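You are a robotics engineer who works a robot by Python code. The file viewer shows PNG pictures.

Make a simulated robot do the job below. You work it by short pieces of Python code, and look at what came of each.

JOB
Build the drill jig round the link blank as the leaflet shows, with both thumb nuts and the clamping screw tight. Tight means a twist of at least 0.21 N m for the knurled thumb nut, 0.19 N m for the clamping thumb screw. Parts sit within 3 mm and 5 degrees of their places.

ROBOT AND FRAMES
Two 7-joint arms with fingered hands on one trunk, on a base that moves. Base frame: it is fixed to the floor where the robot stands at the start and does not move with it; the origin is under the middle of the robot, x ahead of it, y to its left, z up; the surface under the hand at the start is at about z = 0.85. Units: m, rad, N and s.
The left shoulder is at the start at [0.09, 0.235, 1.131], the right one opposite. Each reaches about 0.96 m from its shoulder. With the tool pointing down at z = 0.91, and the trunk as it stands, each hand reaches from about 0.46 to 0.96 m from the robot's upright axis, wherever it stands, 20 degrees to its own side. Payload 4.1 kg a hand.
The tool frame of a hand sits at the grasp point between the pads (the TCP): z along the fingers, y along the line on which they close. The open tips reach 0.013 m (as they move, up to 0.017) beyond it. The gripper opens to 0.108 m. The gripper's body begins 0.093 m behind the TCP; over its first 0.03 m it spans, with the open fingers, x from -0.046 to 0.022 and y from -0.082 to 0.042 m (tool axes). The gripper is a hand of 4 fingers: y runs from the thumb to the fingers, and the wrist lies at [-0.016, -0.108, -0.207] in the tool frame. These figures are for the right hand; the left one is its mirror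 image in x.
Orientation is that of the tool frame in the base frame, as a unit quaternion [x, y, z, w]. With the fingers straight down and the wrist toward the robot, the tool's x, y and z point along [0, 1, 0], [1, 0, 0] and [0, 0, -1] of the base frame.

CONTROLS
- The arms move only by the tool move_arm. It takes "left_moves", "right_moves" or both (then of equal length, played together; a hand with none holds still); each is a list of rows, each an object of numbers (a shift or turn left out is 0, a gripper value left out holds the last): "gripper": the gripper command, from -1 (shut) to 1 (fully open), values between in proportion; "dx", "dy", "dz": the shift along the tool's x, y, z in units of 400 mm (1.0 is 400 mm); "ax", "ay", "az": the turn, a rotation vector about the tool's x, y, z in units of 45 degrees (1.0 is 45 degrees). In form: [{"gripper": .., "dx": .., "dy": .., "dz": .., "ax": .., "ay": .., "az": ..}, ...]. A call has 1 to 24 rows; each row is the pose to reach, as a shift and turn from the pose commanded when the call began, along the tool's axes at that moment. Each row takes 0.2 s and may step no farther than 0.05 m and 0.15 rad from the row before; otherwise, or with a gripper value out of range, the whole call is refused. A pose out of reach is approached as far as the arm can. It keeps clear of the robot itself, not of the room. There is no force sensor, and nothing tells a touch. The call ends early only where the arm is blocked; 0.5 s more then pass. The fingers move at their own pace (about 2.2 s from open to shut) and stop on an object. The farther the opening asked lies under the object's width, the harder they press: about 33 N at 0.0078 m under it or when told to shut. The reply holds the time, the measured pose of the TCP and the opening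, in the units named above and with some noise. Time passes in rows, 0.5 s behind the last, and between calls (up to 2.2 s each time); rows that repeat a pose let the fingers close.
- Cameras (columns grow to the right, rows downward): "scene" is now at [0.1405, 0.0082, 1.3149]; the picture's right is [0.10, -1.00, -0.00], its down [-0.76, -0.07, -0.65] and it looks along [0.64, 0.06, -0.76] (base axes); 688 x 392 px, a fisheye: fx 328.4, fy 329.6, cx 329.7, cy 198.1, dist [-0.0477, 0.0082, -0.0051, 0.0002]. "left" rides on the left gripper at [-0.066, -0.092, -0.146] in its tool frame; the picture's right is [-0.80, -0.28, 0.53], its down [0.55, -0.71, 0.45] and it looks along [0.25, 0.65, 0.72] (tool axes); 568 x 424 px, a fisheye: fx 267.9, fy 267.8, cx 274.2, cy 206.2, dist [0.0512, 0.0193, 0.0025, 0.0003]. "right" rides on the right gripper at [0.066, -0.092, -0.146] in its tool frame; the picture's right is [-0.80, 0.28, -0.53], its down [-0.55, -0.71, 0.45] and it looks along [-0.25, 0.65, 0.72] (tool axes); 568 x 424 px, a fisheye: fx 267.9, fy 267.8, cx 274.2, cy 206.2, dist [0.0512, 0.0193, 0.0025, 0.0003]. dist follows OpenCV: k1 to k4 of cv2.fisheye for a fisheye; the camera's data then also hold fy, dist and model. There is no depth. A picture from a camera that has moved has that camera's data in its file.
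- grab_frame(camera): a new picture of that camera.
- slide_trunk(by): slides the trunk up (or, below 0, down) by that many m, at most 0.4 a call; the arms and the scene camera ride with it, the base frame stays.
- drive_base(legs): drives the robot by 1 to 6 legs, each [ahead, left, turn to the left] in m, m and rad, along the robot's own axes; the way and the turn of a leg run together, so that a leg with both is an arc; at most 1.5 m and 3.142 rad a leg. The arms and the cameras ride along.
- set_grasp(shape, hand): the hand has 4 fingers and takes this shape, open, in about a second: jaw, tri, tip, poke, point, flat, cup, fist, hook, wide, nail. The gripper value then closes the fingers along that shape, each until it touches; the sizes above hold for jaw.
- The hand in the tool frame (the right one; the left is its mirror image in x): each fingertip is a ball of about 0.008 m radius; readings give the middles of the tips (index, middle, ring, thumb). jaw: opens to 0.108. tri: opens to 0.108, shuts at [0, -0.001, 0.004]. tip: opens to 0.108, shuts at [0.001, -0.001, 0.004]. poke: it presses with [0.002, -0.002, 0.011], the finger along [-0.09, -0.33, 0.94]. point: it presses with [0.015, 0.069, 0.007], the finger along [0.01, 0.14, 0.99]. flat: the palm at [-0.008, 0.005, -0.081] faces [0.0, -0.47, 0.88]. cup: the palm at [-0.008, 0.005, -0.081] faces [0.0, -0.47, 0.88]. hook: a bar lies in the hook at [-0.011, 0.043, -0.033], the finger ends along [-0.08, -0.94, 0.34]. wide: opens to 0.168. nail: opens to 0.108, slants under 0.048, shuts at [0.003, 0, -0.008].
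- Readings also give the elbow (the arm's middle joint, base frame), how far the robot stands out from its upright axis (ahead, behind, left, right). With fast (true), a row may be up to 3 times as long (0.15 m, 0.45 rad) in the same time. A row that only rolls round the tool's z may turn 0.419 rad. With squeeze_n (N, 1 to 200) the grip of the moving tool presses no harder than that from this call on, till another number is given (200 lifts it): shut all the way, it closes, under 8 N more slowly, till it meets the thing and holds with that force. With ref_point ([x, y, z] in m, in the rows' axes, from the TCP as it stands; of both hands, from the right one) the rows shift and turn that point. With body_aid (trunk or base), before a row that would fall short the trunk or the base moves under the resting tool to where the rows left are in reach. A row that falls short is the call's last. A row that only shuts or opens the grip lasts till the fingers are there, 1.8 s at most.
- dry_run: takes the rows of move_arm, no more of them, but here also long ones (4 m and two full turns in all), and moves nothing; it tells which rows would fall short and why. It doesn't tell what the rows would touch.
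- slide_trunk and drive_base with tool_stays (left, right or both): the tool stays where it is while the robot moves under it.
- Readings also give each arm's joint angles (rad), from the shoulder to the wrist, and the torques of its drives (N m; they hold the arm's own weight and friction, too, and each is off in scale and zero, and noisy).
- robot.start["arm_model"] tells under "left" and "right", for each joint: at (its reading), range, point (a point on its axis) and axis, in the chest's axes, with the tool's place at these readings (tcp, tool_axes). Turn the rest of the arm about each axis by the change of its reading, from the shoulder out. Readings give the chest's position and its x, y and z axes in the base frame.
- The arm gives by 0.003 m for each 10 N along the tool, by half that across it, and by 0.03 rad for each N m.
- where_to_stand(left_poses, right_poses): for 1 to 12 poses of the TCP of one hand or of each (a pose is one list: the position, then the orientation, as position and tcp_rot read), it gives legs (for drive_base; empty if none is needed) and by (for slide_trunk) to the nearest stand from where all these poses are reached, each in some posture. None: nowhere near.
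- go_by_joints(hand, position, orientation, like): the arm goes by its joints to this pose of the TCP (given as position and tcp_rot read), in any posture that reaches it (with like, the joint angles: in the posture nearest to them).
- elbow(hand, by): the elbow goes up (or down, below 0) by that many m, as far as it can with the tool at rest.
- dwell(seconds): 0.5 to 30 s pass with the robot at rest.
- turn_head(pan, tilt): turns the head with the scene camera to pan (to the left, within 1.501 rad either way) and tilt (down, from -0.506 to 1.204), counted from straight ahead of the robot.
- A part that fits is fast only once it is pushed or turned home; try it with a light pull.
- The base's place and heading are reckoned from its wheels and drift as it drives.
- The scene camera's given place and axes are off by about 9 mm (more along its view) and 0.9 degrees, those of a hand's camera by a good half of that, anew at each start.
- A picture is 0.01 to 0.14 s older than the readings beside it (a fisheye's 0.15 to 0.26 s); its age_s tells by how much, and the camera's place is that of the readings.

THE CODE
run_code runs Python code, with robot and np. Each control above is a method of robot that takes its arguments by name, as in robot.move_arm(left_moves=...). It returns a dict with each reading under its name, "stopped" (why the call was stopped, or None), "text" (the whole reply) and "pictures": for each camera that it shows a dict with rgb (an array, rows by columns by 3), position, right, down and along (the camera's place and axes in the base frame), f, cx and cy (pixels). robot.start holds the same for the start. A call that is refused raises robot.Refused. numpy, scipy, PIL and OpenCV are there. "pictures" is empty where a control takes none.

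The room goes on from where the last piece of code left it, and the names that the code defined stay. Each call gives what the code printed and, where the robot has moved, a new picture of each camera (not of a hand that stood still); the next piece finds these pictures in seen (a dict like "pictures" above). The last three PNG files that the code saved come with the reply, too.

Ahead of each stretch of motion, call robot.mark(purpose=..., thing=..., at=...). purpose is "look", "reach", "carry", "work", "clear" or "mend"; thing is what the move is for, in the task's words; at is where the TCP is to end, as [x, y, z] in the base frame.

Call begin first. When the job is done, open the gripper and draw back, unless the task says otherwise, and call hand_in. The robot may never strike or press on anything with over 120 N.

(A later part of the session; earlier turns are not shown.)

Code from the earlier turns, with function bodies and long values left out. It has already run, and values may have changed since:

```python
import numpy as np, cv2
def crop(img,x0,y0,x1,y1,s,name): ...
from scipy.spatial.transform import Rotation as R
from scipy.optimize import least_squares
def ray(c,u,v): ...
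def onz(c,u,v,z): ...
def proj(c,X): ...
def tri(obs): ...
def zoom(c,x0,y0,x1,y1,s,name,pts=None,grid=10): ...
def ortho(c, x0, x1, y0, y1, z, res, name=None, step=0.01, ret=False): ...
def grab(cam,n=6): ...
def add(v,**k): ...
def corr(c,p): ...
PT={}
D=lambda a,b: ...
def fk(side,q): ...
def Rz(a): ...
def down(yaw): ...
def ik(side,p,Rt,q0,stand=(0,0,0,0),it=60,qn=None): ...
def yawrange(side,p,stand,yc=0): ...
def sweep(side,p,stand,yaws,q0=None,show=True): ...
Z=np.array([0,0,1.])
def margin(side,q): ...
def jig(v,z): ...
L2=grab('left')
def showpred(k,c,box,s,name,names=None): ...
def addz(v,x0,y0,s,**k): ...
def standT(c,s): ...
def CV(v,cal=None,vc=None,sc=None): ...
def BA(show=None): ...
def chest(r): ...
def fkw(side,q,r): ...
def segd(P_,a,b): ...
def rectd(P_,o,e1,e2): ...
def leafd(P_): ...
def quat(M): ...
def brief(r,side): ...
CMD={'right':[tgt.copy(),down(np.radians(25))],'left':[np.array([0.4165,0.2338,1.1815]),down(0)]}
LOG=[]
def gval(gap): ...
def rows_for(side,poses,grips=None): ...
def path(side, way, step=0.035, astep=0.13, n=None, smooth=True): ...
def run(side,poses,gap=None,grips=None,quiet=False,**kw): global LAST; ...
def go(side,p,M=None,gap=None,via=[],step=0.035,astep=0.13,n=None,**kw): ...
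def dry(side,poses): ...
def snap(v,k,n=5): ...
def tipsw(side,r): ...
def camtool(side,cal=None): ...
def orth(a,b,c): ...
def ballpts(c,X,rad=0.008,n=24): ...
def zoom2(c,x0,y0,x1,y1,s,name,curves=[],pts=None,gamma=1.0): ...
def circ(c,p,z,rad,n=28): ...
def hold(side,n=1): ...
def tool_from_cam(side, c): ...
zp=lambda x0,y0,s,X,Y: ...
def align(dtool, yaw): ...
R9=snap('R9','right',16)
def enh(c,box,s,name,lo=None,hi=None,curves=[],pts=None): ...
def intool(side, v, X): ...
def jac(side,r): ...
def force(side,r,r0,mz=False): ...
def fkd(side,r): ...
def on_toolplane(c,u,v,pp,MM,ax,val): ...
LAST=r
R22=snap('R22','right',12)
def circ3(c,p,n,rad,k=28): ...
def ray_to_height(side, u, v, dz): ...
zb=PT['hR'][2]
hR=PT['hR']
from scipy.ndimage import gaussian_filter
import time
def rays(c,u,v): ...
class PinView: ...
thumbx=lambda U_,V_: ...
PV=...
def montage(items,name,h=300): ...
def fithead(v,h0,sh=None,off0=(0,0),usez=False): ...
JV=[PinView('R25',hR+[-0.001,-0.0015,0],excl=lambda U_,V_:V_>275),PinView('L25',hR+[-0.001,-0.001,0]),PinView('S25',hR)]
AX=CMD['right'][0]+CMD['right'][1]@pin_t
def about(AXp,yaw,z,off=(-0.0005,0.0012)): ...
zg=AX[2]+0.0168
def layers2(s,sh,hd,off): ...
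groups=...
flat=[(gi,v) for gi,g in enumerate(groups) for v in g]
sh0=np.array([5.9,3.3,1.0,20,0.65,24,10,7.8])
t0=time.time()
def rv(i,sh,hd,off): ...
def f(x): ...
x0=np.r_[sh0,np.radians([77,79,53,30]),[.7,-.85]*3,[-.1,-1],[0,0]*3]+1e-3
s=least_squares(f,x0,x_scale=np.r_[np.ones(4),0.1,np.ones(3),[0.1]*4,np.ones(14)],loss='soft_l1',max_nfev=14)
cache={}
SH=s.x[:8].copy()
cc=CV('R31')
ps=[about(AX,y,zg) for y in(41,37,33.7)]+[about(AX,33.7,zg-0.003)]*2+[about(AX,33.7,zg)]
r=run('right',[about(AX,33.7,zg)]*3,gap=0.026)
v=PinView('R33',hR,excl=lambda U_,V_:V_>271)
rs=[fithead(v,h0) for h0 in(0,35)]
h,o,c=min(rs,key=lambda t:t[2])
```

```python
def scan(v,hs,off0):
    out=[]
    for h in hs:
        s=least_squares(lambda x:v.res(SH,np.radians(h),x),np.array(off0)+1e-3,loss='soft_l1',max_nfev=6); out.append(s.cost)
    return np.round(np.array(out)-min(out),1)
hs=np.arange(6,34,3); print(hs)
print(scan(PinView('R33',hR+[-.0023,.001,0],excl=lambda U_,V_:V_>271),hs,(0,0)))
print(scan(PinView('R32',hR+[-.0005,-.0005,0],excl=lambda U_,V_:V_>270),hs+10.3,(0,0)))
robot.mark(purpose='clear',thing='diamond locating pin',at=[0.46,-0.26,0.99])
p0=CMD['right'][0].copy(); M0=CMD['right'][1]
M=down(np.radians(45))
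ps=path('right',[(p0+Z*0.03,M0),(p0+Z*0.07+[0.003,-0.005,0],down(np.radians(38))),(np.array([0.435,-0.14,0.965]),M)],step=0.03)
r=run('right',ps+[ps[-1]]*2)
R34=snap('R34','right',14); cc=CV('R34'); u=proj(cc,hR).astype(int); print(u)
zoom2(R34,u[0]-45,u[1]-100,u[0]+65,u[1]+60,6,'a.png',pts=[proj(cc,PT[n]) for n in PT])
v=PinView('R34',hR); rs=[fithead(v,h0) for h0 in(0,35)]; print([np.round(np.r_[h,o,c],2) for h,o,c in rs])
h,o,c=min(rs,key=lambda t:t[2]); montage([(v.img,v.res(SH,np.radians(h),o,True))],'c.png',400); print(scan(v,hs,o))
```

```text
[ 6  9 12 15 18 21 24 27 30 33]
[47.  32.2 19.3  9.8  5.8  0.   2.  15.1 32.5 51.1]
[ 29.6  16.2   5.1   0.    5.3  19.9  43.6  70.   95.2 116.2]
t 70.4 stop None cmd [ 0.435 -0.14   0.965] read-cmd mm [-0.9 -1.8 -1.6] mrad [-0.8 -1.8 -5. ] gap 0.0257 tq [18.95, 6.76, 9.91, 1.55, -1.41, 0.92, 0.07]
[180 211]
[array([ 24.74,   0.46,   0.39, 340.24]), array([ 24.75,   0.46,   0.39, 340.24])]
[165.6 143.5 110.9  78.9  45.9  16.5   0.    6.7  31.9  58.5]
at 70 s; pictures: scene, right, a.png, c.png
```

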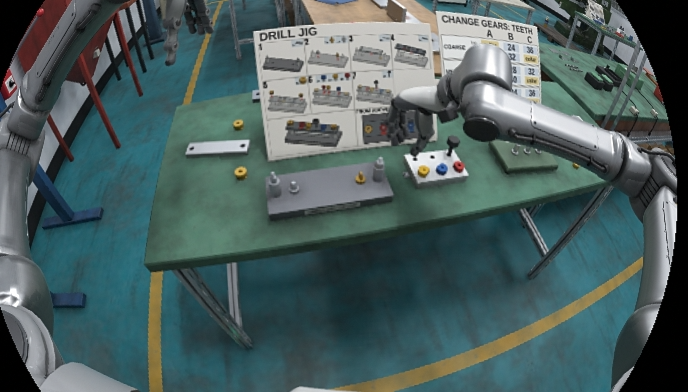

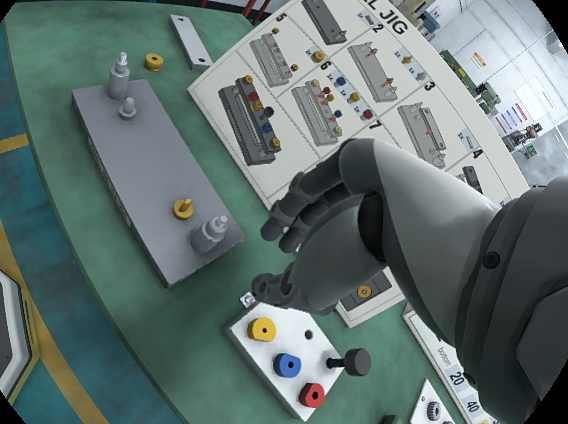

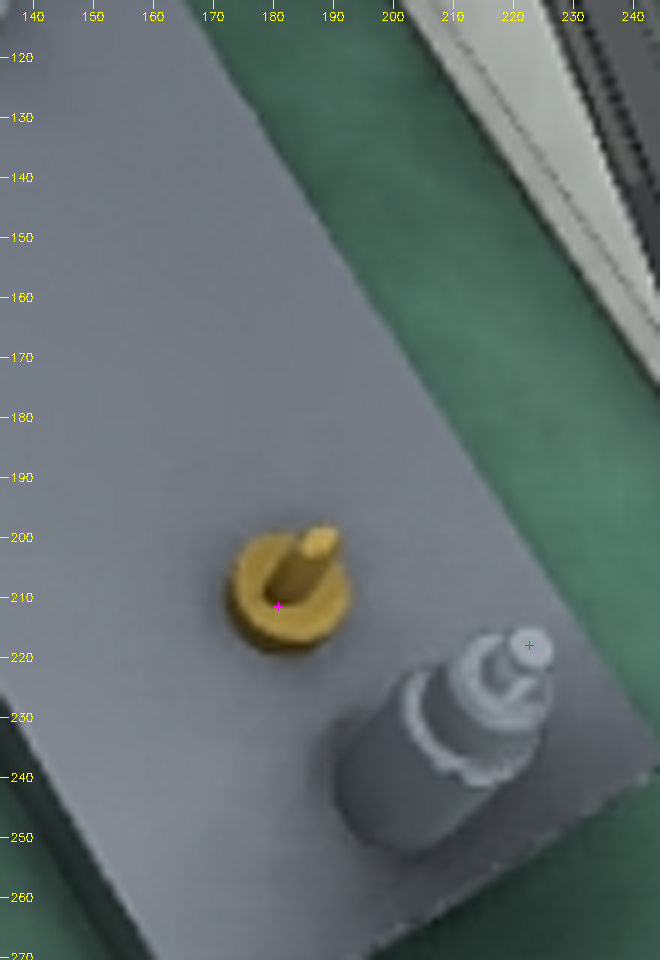

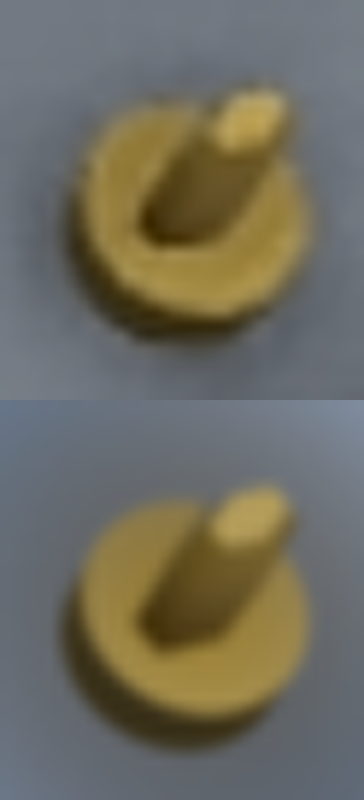

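```python
groups=[[PV[0],PV[1],PV[3]],[groups[2][0],groups[2][1]],[groups[3][0],PinView('R32',hR+[-.0005,-.0005,0],excl=lambda U_,V_:V_>270)],[PinView('R33',hR+[-.0023,.001,0],excl=lambda U_,V_:V_>271),PinView('R34',hR+[.0005,.0004,0])]]
flat=[(gi,v) for gi,g in enumerate(groups) for v in g]; cache={}
def f(x):
    sh=x[:8]; return np.concatenate([rv(i,sh,x[8+gi],x[12+2*i:14+2*i]) for i,(gi,v) in enumerate(flat)]+[(sh-sh0)/np.array([.3,1,1,2,.2,.5,.2,.5])*3])
x0=np.r_[SH,np.radians([77,53,25,22]),[.7,-.85]*3,[0,0]*6]+1e-3
s=least_squares(f,x0,x_scale=np.r_[np.ones(4),0.1,np.ones(3),[0.1]*4,np.ones(18)],loss='soft_l1',max_nfev=12); print(s.x[:8],np.degrees(s.x[8:12]),s.cost); cache={}
SH=s.x[:8].copy()
for i,(gi,v) in enumerate(flat): print(v.v,fithead(v,np.degrees(s.x[8+gi]),off0=s.x[12+2*i:14+2*i]))
ortho(CV('R34'),hR[0]-0.02,hR[0]+0.008,hR[1]-0.018,hR[1]+0.010,zb+0.024,0.00003,'b.png',step=0.005)
```

```text
[ 5.6296  3.5871  1.7022 19.7245  0.6288 23.6307  9.9509  7.351 ] [76.3707 53.5569 25.5367 23.8349] 5914.578563556046
R3 (np.float64(77.95073594977687), array([ 0.739, -0.814]), np.float64(1392.8886620936282))
R8 (np.float64(74.60225097764068), array([ 0.702 , -0.8837]), np.float64(618.3882740476821))
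R17 (np.float64(78.95452646093042), array([ 1.0186, -0.6854]), np.float64(1027.0189830787058))
R28 (np.float64(52.77849210423145), array([ 0.0548, -0.2366]), np.float64(415.38421222291936))
R29 (np.float64(54.26523865486703), array([-0.1261,  0.1061]), np.float64(620.0293756743671))
R31 (np.float64(25.087425976805456), array([0.1518, 0.0403]), np.float64(444.7917596486854))
R32 (np.float64(25.80300416457649), array([ 0.0654, -0.0093]), np.float64(532.1949734377197))
R33 (np.float64(22.564919140864372), array([ 0.0683, -0.0421]), np.float64(501.85201991036405))
R34 (np.float64(24.735381492467), array([0.0029, 0.0299]), np.float64(341.5767573343962))
at 70 s; pictures: b.png
```

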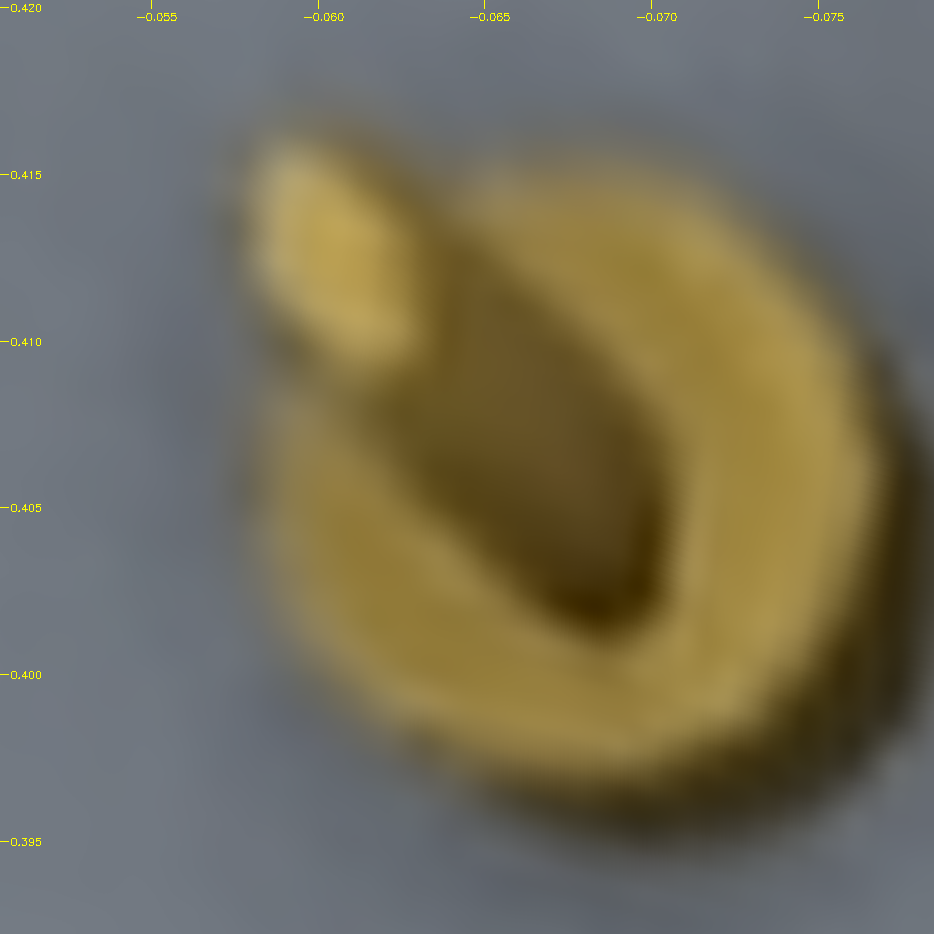

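```python
robot.mark(purpose='mend',thing='diamond locating pin',at=[0.411,-0.061,0.889])
AX2=AX+[-0.0006,0.0002,0]
pa,Ma=about(AX2,50,0.955); pb,Mb=about(AX2,50,0.905)
ps=path('right',[(pa,Ma),(pb,Mb)],step=0.028)+[about(AX2,50,0.895),about(AX2,50,zg),about(AX2,50,zg)]
r=run('right',ps); rfree=r
r=run('right',[about(AX2,50,zg)]*2,gap=0.008,squeeze_n=8); print(r['right_fingertips'],force('right',r,rfree))
r=run('right',[about(AX2,y,zg) for y in(47,43,39,37)]); print(r['right_fingertips'],force('right',r,rfree))
r=run('right',[about(AX2,37,zg)]*3,gap=0.026); brief(r,'right')
R35=snap('R35','right',14)
v=PinView('R35',hR+[-0.001,0,0],excl=lambda U_,V_:V_>271); rs=[fithead(v,h0) for h0 in(0,35)]; print([np.round(np.r_[h,o,c],2) for h,o,c in rs])
h,o,c=min(rs,key=lambda t:t[2]); montage([(v.img,v.res(SH,np.radians(h),o,True))],'c.png',400); print(hs,scan(v,hs,o))
ortho(CV('R35'),hR[0]-0.014,hR[0]+0.01,hR[1]-0.012,hR[1]+0.010,zb+0.024,0.00003,'b.png',step=0.005)
```

```text
t 72.5 stop None cmd [ 0.4109 -0.0609  0.8894] read-cmd mm [-0.   0.3 -0.3] mrad [ 1.9 -0.7  2.1] gap 0.0257 tq [19.37, 5.58, 9.33, 2.41, -1.22, 0.83, 0.15]
t 74.2 stop None cmd [ 0.4109 -0.0609  0.8894] read-cmd mm [-0.  -0.4  1. ] mrad [ 1.9 -0.7  2.1] gap 0.0141 tq [18.66, 5.19, 8.96, 2.31, -1.2, 0.95, 0.1]
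[[0.008, 0.0137, 0.0041], [-0.0092, 0.0124, 0.004], [-0.0272, 0.0092, 0.0003], [0.0006, -0.0143, 0.0024]] [-0.8 -1.1  1.5]
t 75.5 stop None cmd [ 0.4108 -0.0606  0.8894] read-cmd mm [-0.  -0.8  1.1] mrad [ 2.7  5.4 -4.1] gap 0.0131 tq [18.35, 4.2, 8.48, 2.56, -1.09, 0.83, 0.06]
[[0.0085, 0.0132, 0.0037], [-0.0092, 0.0124, 0.004], [-0.0272, 0.0092, 0.0003], [0.0006, -0.0143, 0.0024]] [ 0.  -0.6  1.6]
t 77.1 stop None cmd [ 0.4108 -0.0606  0.8894] read-cmd mm [ 1.  -1.1 -0.1] mrad [ 1.8  3.6 -1.4] gap 0.0264 tq [18.8, 6.08, 9.21, 3.09, -1.42, 0.83, 0.01]
t 77.1 stopped None pos [0.4118, -0.0617, 0.8893] rot [0.447, 0.895, 0.0, -0.002] gap 0.0264 
 q [1.115, 0.778, -1.25, 2.058, 0.764, -1.122, 0.96] tq [18.8, 6.08, 9.21, 3.09, -1.42, 0.83, 0.01] 
 tips [[0.0092, 0.0198, 0.0048], [-0.0094, 0.0203, 0.0042], [-0.027, 0.0208, -0.0007], [-0.0009, -0.0223, 0.0031]] elbow [0.2121, -0.462, 1.0888]
[array([  6.22,  -0.07,  -0.13, 659.95]), array([ 19.41,  -0.13,  -0.23, 707.68])]
[ 6  9 12 15 18 21 24 27 30 33] [  0.    2.2   9.   21.   39.3  49.6  63.3  91.6 126.6 162.1]
at 77 s; pictures: scene, right, c.png, b.png
```

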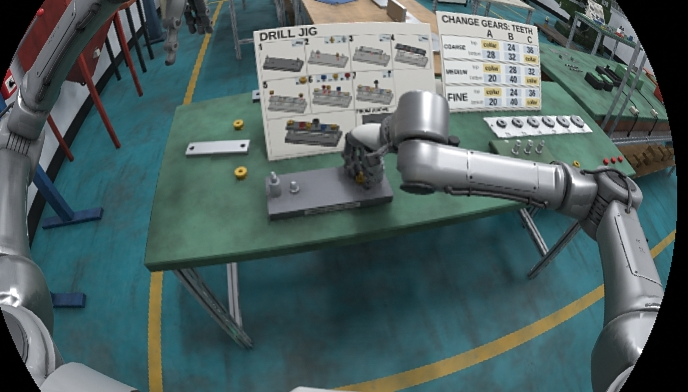

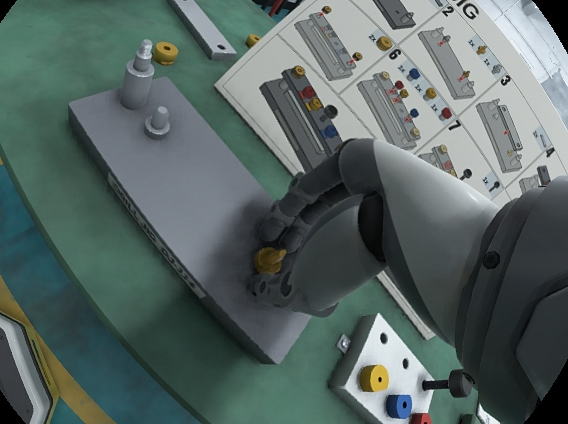

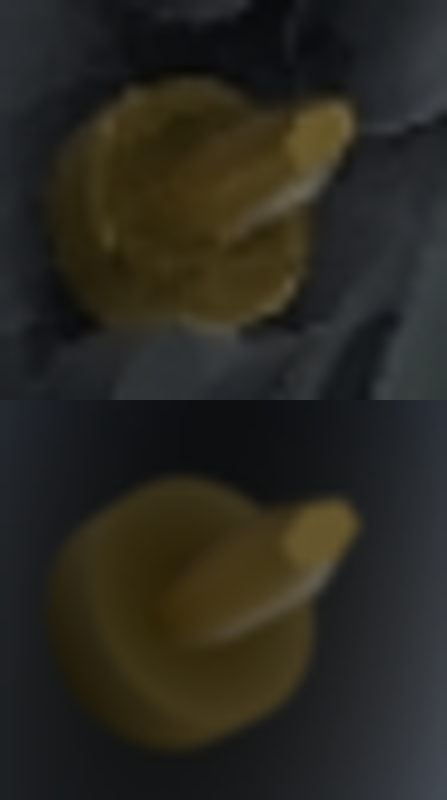

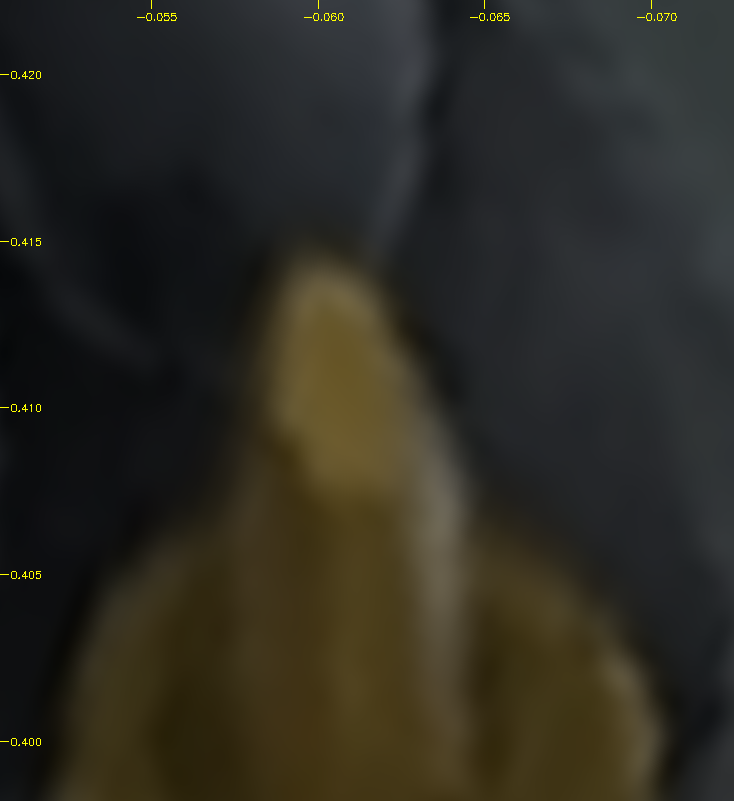

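```python
r=run('right',[about(AX2,37,zg)]*2,gap=0.0085,squeeze_n=8); print(r['right_fingertips'],force('right',r,rfree))
r=run('right',[about(AX2,y,zg) for y in(40,43,43)]); print(r['right_fingertips'],force('right',r,rfree))
R36=snap('R36','right',14)
v=PinView('R36',hR+[-0.001,0,0],excl=lambda U_,V_:(V_>262)|((V_<249)&(U_<273))); rs=[fithead(v,h0) for h0 in(0,35)]; print([np.round(np.r_[h,o,c],2) for h,o,c in rs])
h,o,c=min(rs,key=lambda t:t[2]); montage([(v.img,v.res(SH,np.radians(h),o,True))],'c.png',400); print(hs,scan(v,hs,o))
ortho(CV('R36'),hR[0]-0.014,hR[0]+0.01,hR[1]-0.012,hR[1]+0.010,zb+0.024,0.00003,'b.png',step=0.005)
```

```text
t 78.4 stop None cmd [ 0.4108 -0.0606  0.8894] read-cmd mm [ 0.8 -1.5 -0.2] mrad [-0.9  2.7 -1.4] gap 0.0165 tq [18.93, 5.88, 9.3, 3.26, -1.4, 0.94, 0.03]
[[0.0087, 0.013, 0.0042], [-0.0099, 0.0138, 0.0037], [-0.0273, 0.0085, 0.0012], [-0.001, -0.0155, 0.0028]] [ 1.1  0.6 -1.9]
t 79.5 stop None cmd [ 0.4109 -0.0608  0.8894] read-cmd mm [0.2 1.2 0.6] mrad [ 1.8 -0.8  1.3] gap 0.0139 tq [18.26, 6.97, 8.34, 2.52, -1.25, 0.68, 0.06]
[[0.0084, 0.0122, 0.0041], [-0.0099, 0.0138, 0.0037], [-0.0268, 0.0058, 0.0017], [-0.0005, -0.0161, 0.0026]] [0.3 1.  0.2]
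[array([ 11.97,   0.9 ,   0.4 , 511.89]), array([ 31.81,   0.96,   0.39, 529.34])]
[ 6  9 12 15 18 21 24 27 30 33] [66.5 22.2  0.   5.9 16.6 31.7 45.9 37.3 20.5 18.8]
at 80 s; pictures: scene, right, c.png, b.png
```

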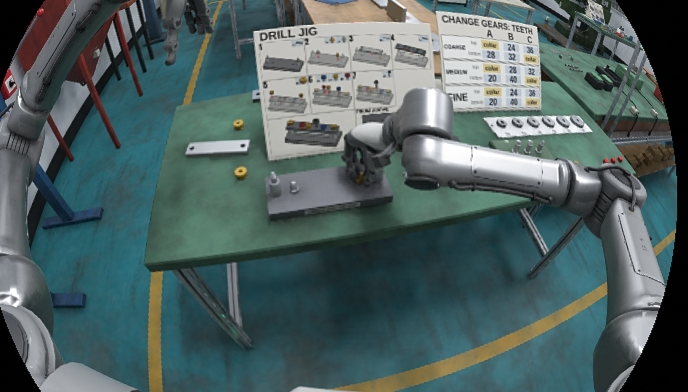

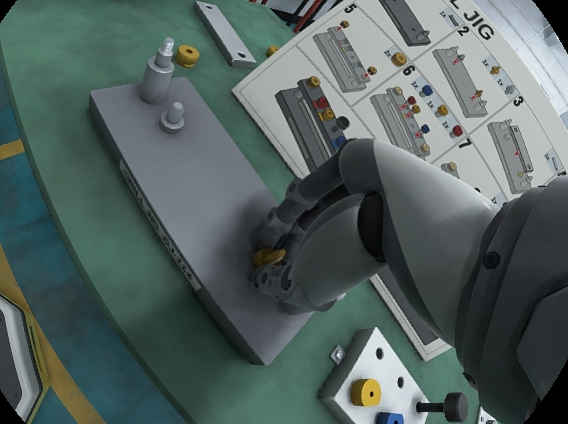

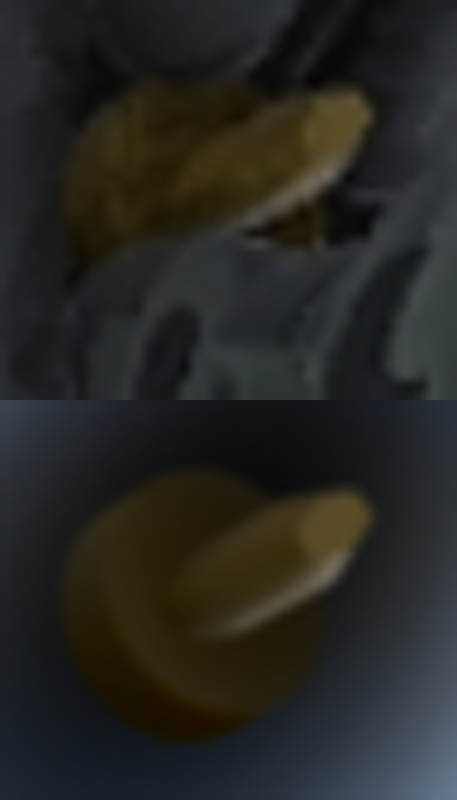

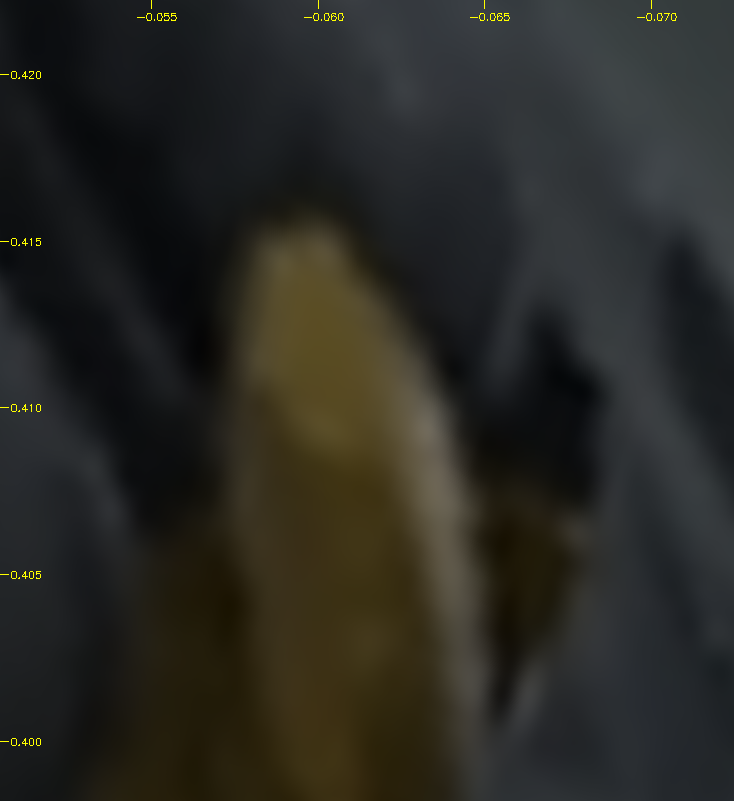

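```python
r=run('right',[about(AX2,46.5,zg)]*2,quiet=True)
robot.mark(purpose='clear',thing='diamond locating pin',at=[0.46,-0.26,0.99])
r=run('right',[about(AX2,46.5,zg)]*2,gap=0.027,quiet=True); print(r['right_fingertips'])
p0=CMD['right'][0].copy(); M0=CMD['right'][1]
M=down(np.radians(48))
ps=path('right',[(p0+Z*0.03,M0),(p0+Z*0.07+[0.003,-0.005,0],M0),(np.array([0.435,-0.15,0.965]),M)],step=0.03)
r=run('right',ps+[ps[-1]]*2)
R37=snap('R37','right',14); cc=CV('R37'); u=proj(cc,hR).astype(int); print(u)
v=PinView('R37',hR); rs=[fithead(v,h0) for h0 in(0,35)]; print([np.round(np.r_[h,o,c],2) for h,o,c in rs])
h,o,c=min(rs,key=lambda t:t[2]); montage([(v.img,v.res(SH,np.radians(h),o,True))],'c.png',400); print(hs,scan(v,hs,o))
ortho(CV('R37'),hR[0]-0.02,hR[0]+0.008,hR[1]-0.018,hR[1]+0.010,zb+0.024,0.00003,'b.png',step=0.005)
```

```text
[[0.0095, 0.0209, 0.0034], [-0.0092, 0.0208, 0.0043], [-0.0271, 0.0216, 0.0004], [-0.0007, -0.0232, 0.0034]]
t 84.2 stop None cmd [ 0.435 -0.15   0.965] read-cmd mm [-0.8 -0.5  0.7] mrad [ 0.4 -4.4  1. ] gap 0.0249 tq [19.59, 7.32, 9.71, 0.9, -1.36, 0.97, 0.11]
[181 201]
[array([ 19.98,   0.89,  -1.75, 270.74]), array([ 20.12,   0.89,  -1.76, 270.65])]
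[ 6  9 12 15 18 21 24 27 30 33] [ 71.4  56.6  39.3  19.8   4.2   0.   13.6  42.1  79.7 116.9]
at 84 s; pictures: scene, right, c.png, b.png
```

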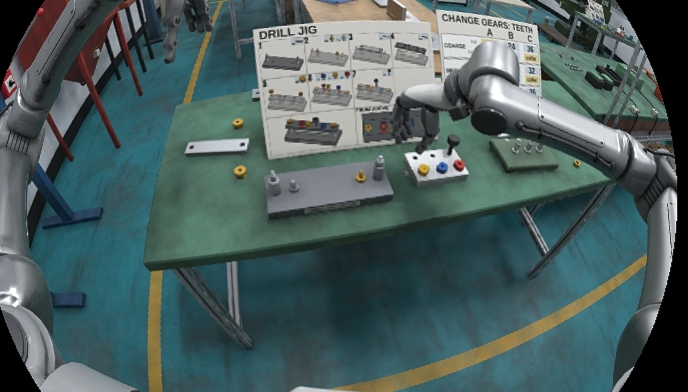

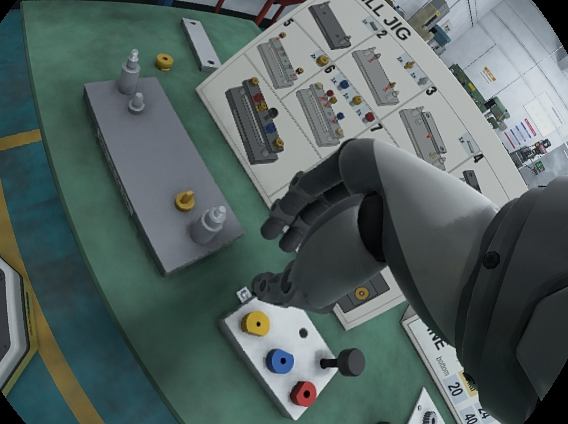

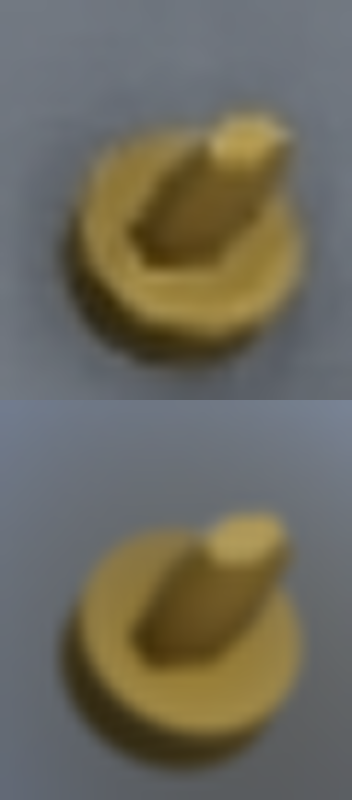

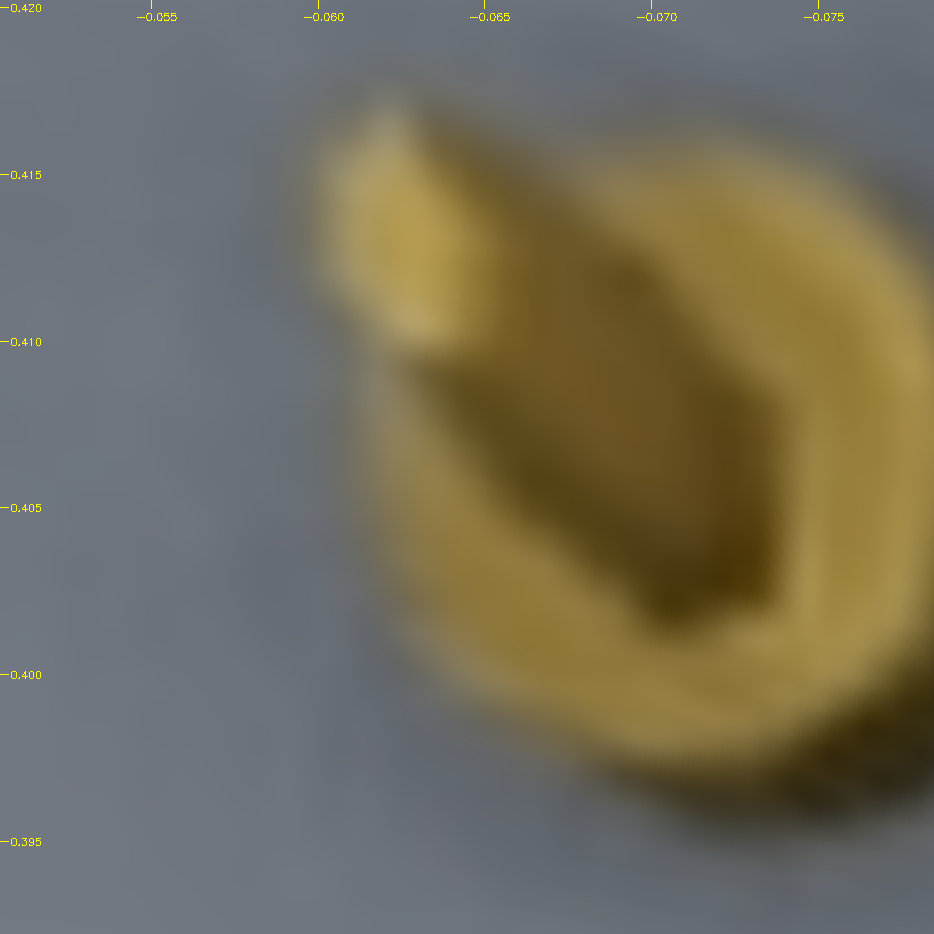

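```python
cc=CV('R9')
top=PT['lkNR']; d=ray(cc,*zp(110,55,6,580,563)); o=cc['position']; t=((top-o)[:2]@d[:2])/(d[:2]@d[:2]); print('NR bottom',o+t*d,top)
top=PT['lkNL']; d=ray(cc,*zp(110,55,6,82,134)); t=((top-o)[:2]@d[:2])/(d[:2]@d[:2]); print('NL bottom',o+t*d,top)
cc=CV('R22');o=cc['position']; top=PT['lkNR']; d=ray(cc,*zp(85,15,6,848,422)); t=((top-o)[:2]@d[:2])/(d[:2]@d[:2]); print('NR bottom',o+t*d,top)
cc=CV('R16');o=cc['position']; top=PT['bNR']; d=ray(cc,*zp(60,0,5,176,900)); t=((top-o)[:2]@d[:2])/(d[:2]@d[:2]); print('base bottom',o+t*d,top)
cc=CV('S1');o=cc['position']; top=PT['bpNL']; d=ray(cc,*zp(150,120,8,744,92)); t=((top-o)[:2]@d[:2])/(d[:2]@d[:2]); print('bp bottom',o+t*d,top)
for n in['lkL','lkR','lkFL','lkFR','lkNL','lkNR','nutN','nutF','lfBL','lfTL','bpNL']: print(n,PT[n])
c=CV('L1'); zt=PT['lkL'][2]
ortho(c,0.465,0.55,0.195,0.385,zt,0.00013,'a.png')
zoom2(R22,165,55,205,95,20,'b.png')
zoom2(R9,155,140,200,185,18,'c.png')
```

```text
NR bottom [0.4925 0.2058 0.8488] [0.4925 0.2058 0.8603]
NL bottom [0.4758 0.3671 0.8474] [0.4751 0.3677 0.8603]
NR bottom [0.4939 0.2048 0.8488] [0.4925 0.2058 0.8603]
base bottom [ 0.3828 -0.1287  0.8508] [ 0.3812 -0.1289  0.8726]
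bp bottom [0.7142 0.256  0.8491] [0.7146 0.255  0.8605]
lkL [0.4973 0.3565 0.8603]
lkR [0.5122 0.2217 0.8603]
lkFL [0.5161 0.3732 0.8603]
lkFR [0.5345 0.2102 0.8603]
lkNL [0.4751 0.3677 0.8603]
lkNR [0.4925 0.2058 0.8603]
nutN [0.4259 0.2014 0.8628]
nutF [0.598  0.2611 0.8628]
lfBL [0.4722 0.1485 0.8519]
lfTL [0.6175 0.1908 1.1107]
bpNL [0.7146 0.255  0.8605]
at 84 s; pictures: a.png, b.png, c.png
```

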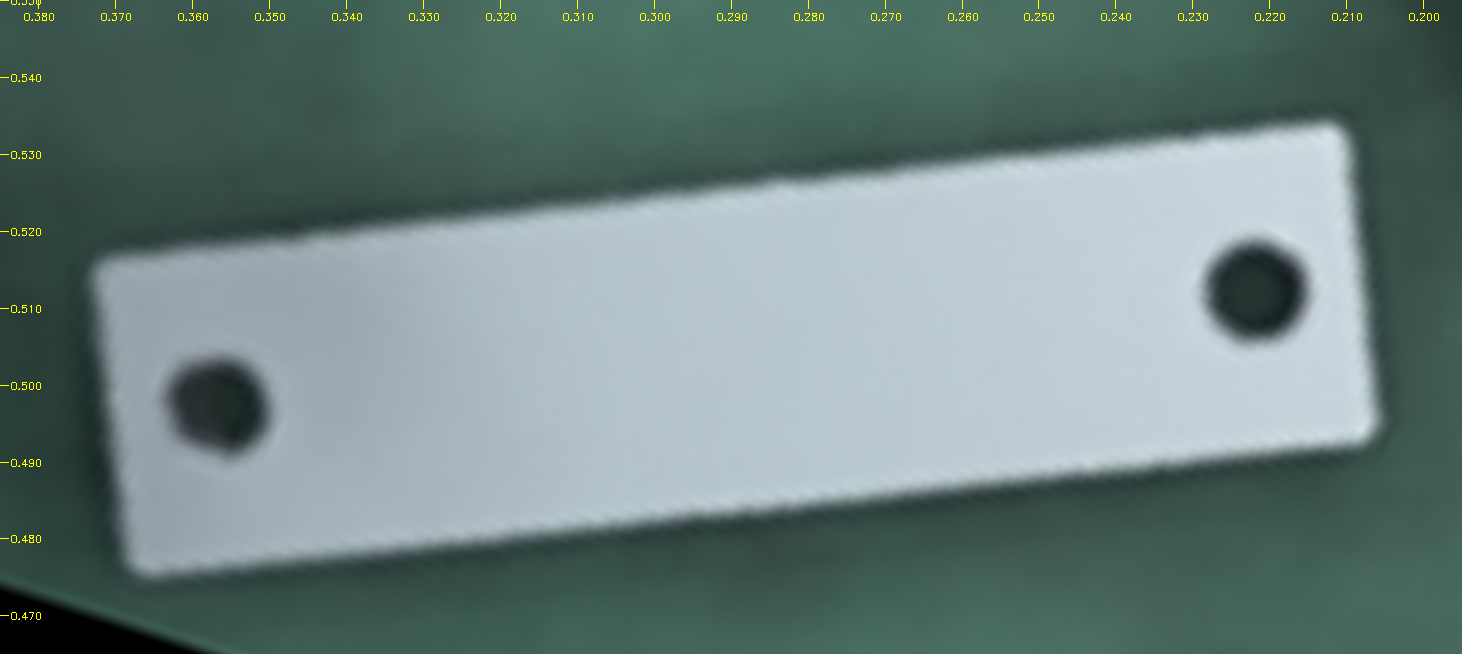

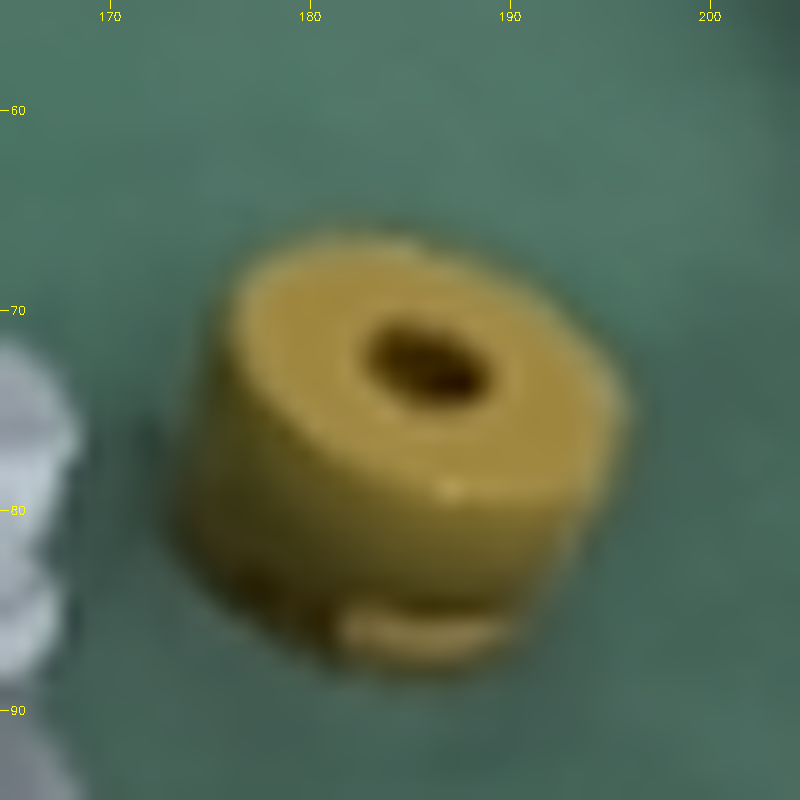

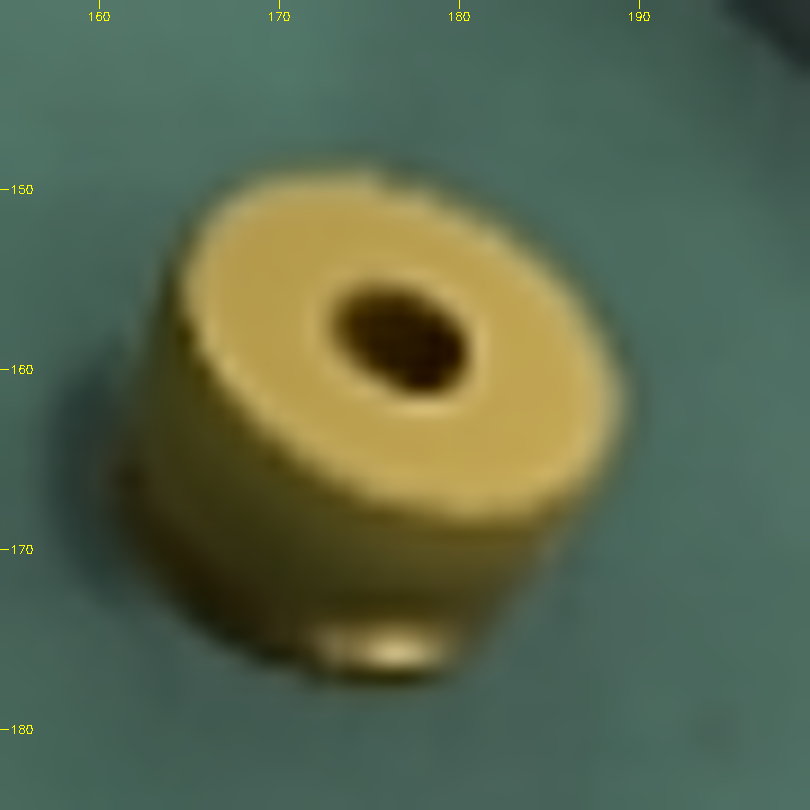

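```python
lp=np.array([l['r']['left_position'] for l in LOG]); lq=R.from_quat([l['r']['left_tcp_rot'] for l in LOG]).mean()
print(lp.mean(0),lp.std(0),lp[-5:],(lq*R.from_matrix(down(0)).inv()).as_rotvec())
CMD['left']=[lp.mean(0),down(0)]
def run2(pl,pr,gl=None,gr=None,**kw):
    global LAST
    n=max(len(pl),len(pr)); pl=pl+[pl[-1]]*(n-len(pl)); pr=pr+[pr[-1]]*(n-len(pr))
    r=robot.move_arm(left_moves=rows_for('left',pl,None if gl is None else [gval(gl)]*n),right_moves=rows_for('right',pr,None if gr is None else [gval(gr)]*n),**kw); LAST=r
    for side,ps in(('left',pl),('right',pr)):
        CMD[side]=[ps[-1][0].copy(),ps[-1][1].copy()]
        e=np.array(r[side+'_position'])-CMD[side][0]; ea=(R.from_quat(r[side+'_tcp_rot'])*R.from_matrix(CMD[side][1]).inv()).as_rotvec()
        LOG.append(dict(side=side,cmd=[CMD[side][0].copy(),CMD[side][1].copy()],r={k:v for k,v in r.items() if k!='pictures'}))
        print(side,'t',r['time_s'],'stop',r['stopped'],'cmd',CMD[side][0],'read-cmd mm',np.round(e*1000,1),'mrad',np.round(ea*1000,1),'gap',r[side+'_finger_gap'])
    if r['stopped']: print(r['text'])
    return r
LC=(PT['lkL']+PT['lkR'])/2; dl=PT['lkL']-PT['lkR']; yl=np.arctan2(-dl[0],dl[1]); print(LC,np.degrees(yl))
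robot.mark(purpose='reach',thing='link blank',at=[0.505,0.289,0.865])
M=down(yl); ph=LC-M[:,0]*0.004; ph[2]=0.915
pl=path('left',[(ph+[-0.01,-0.005,0.06],M),(ph,M)],step=0.035); pl+=[pl[-1]]*2
pr=path('right',[(np.array([0.41,-0.225,1.02]),down(np.radians(52)))],n=7)
r=run2(pl,pr,gl=0.064); brief(r,'left')
L38=snap('L38','left',8); R38=snap('R38','right',8)
zoom2(L38,200,130,460,400,4,'a.png',pts=[proj(CV('L38'),PT[n]) for n in PT])
```

```text
[0.4173 0.2352 1.1815] [0.0004 0.0006 0.0005] [[0.4177 0.2349 1.1814]
 [0.4176 0.2351 1.1813]
 [0.4175 0.2351 1.1814]
 [0.4177 0.2351 1.1813]
 [0.4178 0.2348 1.1813]] [ 0.0014  0.0014 -0.    ]
[0.5047 0.2891 0.8603] 6.307298451336678
left t 87.4 stop None cmd [0.5052 0.2851 0.915 ] read-cmd mm [-2.5  1.1  1. ] mrad [ 1.3  1.5 -1.2] gap 0.064
right t 87.4 stop None cmd [ 0.41  -0.225  1.02 ] read-cmd mm [ 0.  -0.6  0.9] mrad [ 0.7  1.9 -4.9] gap 0.0249
t 87.4 stopped None pos [0.5027, 0.2862, 0.916] rot [0.668, 0.745, 0.0, -0.001] gap 0.064 
 q [0.777, 1.004, -0.712, 1.881, 0.733, -1.374, 0.99] tq [19.29, 12.45, 8.01, 3.95, -0.88, 0.53, -0.11] 
 tips [[-0.0077, 0.0404, 0.0043], [0.0107, 0.0398, 0.0038], [0.0279, 0.0404, 0.0006], [0.0041, -0.0401, 0.003]] elbow [0.1167, 0.4799, 1.0488]
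at 87 s; pictures: scene, right, left, a.png
```

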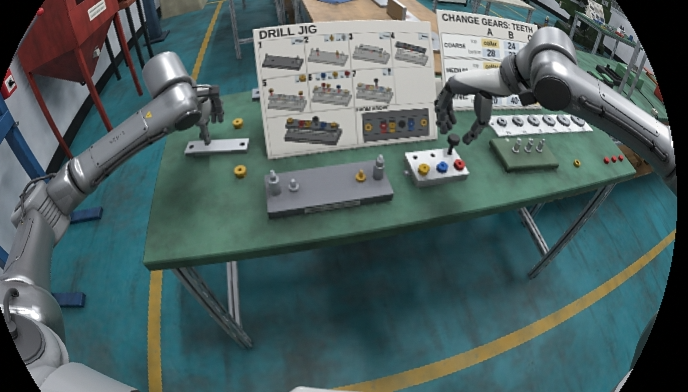

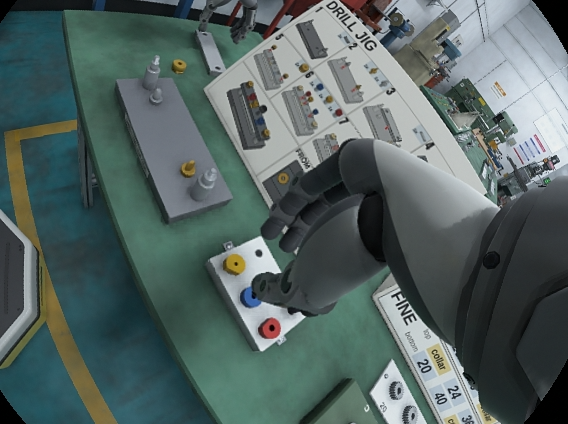

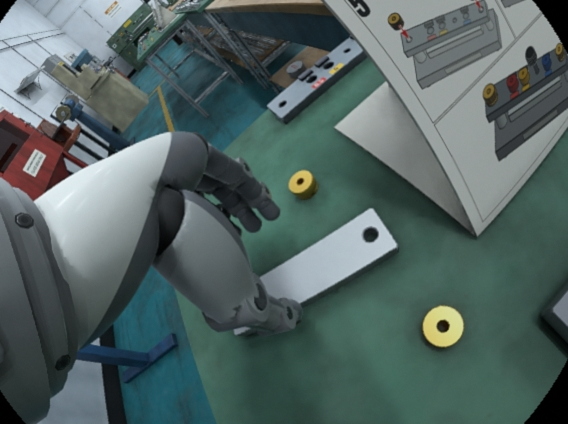

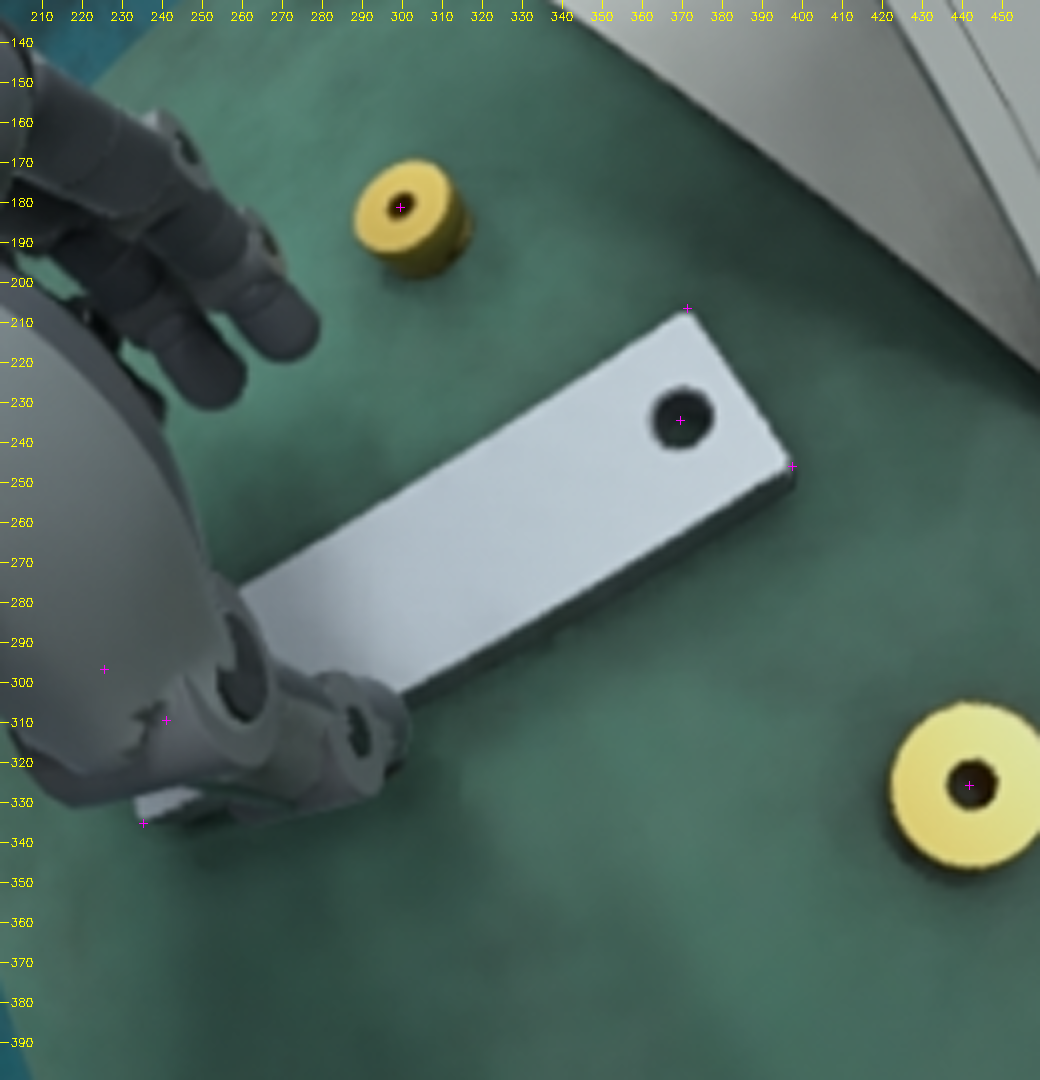

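```python
addz('L38',200,130,4,nutF=(401,205),nutN=(972,784),lkR=(682,418),lkFR=(688,304),lkNR=(796,462),lkNL=(141,824,.6))
zoom2(L38,255,25,405,150,8,'a.png',pts=[proj(CV('L38'),PT[n]) for n in PT])
cl_=camtool('left')
zoom2(L38,215,170,325,345,6,'b.png',[ballpts(cl_,t) for t in np.array(r['left_fingertips'])],gamma=0.7)
zoom2(L2,205,155,325,375,5,'c.png',[ballpts(cl_,t) for t in np.array(robot.start['left_fingertips'])],gamma=0.7)
```

```text
at 87 s; pictures: a.png, b.png, c.png
```

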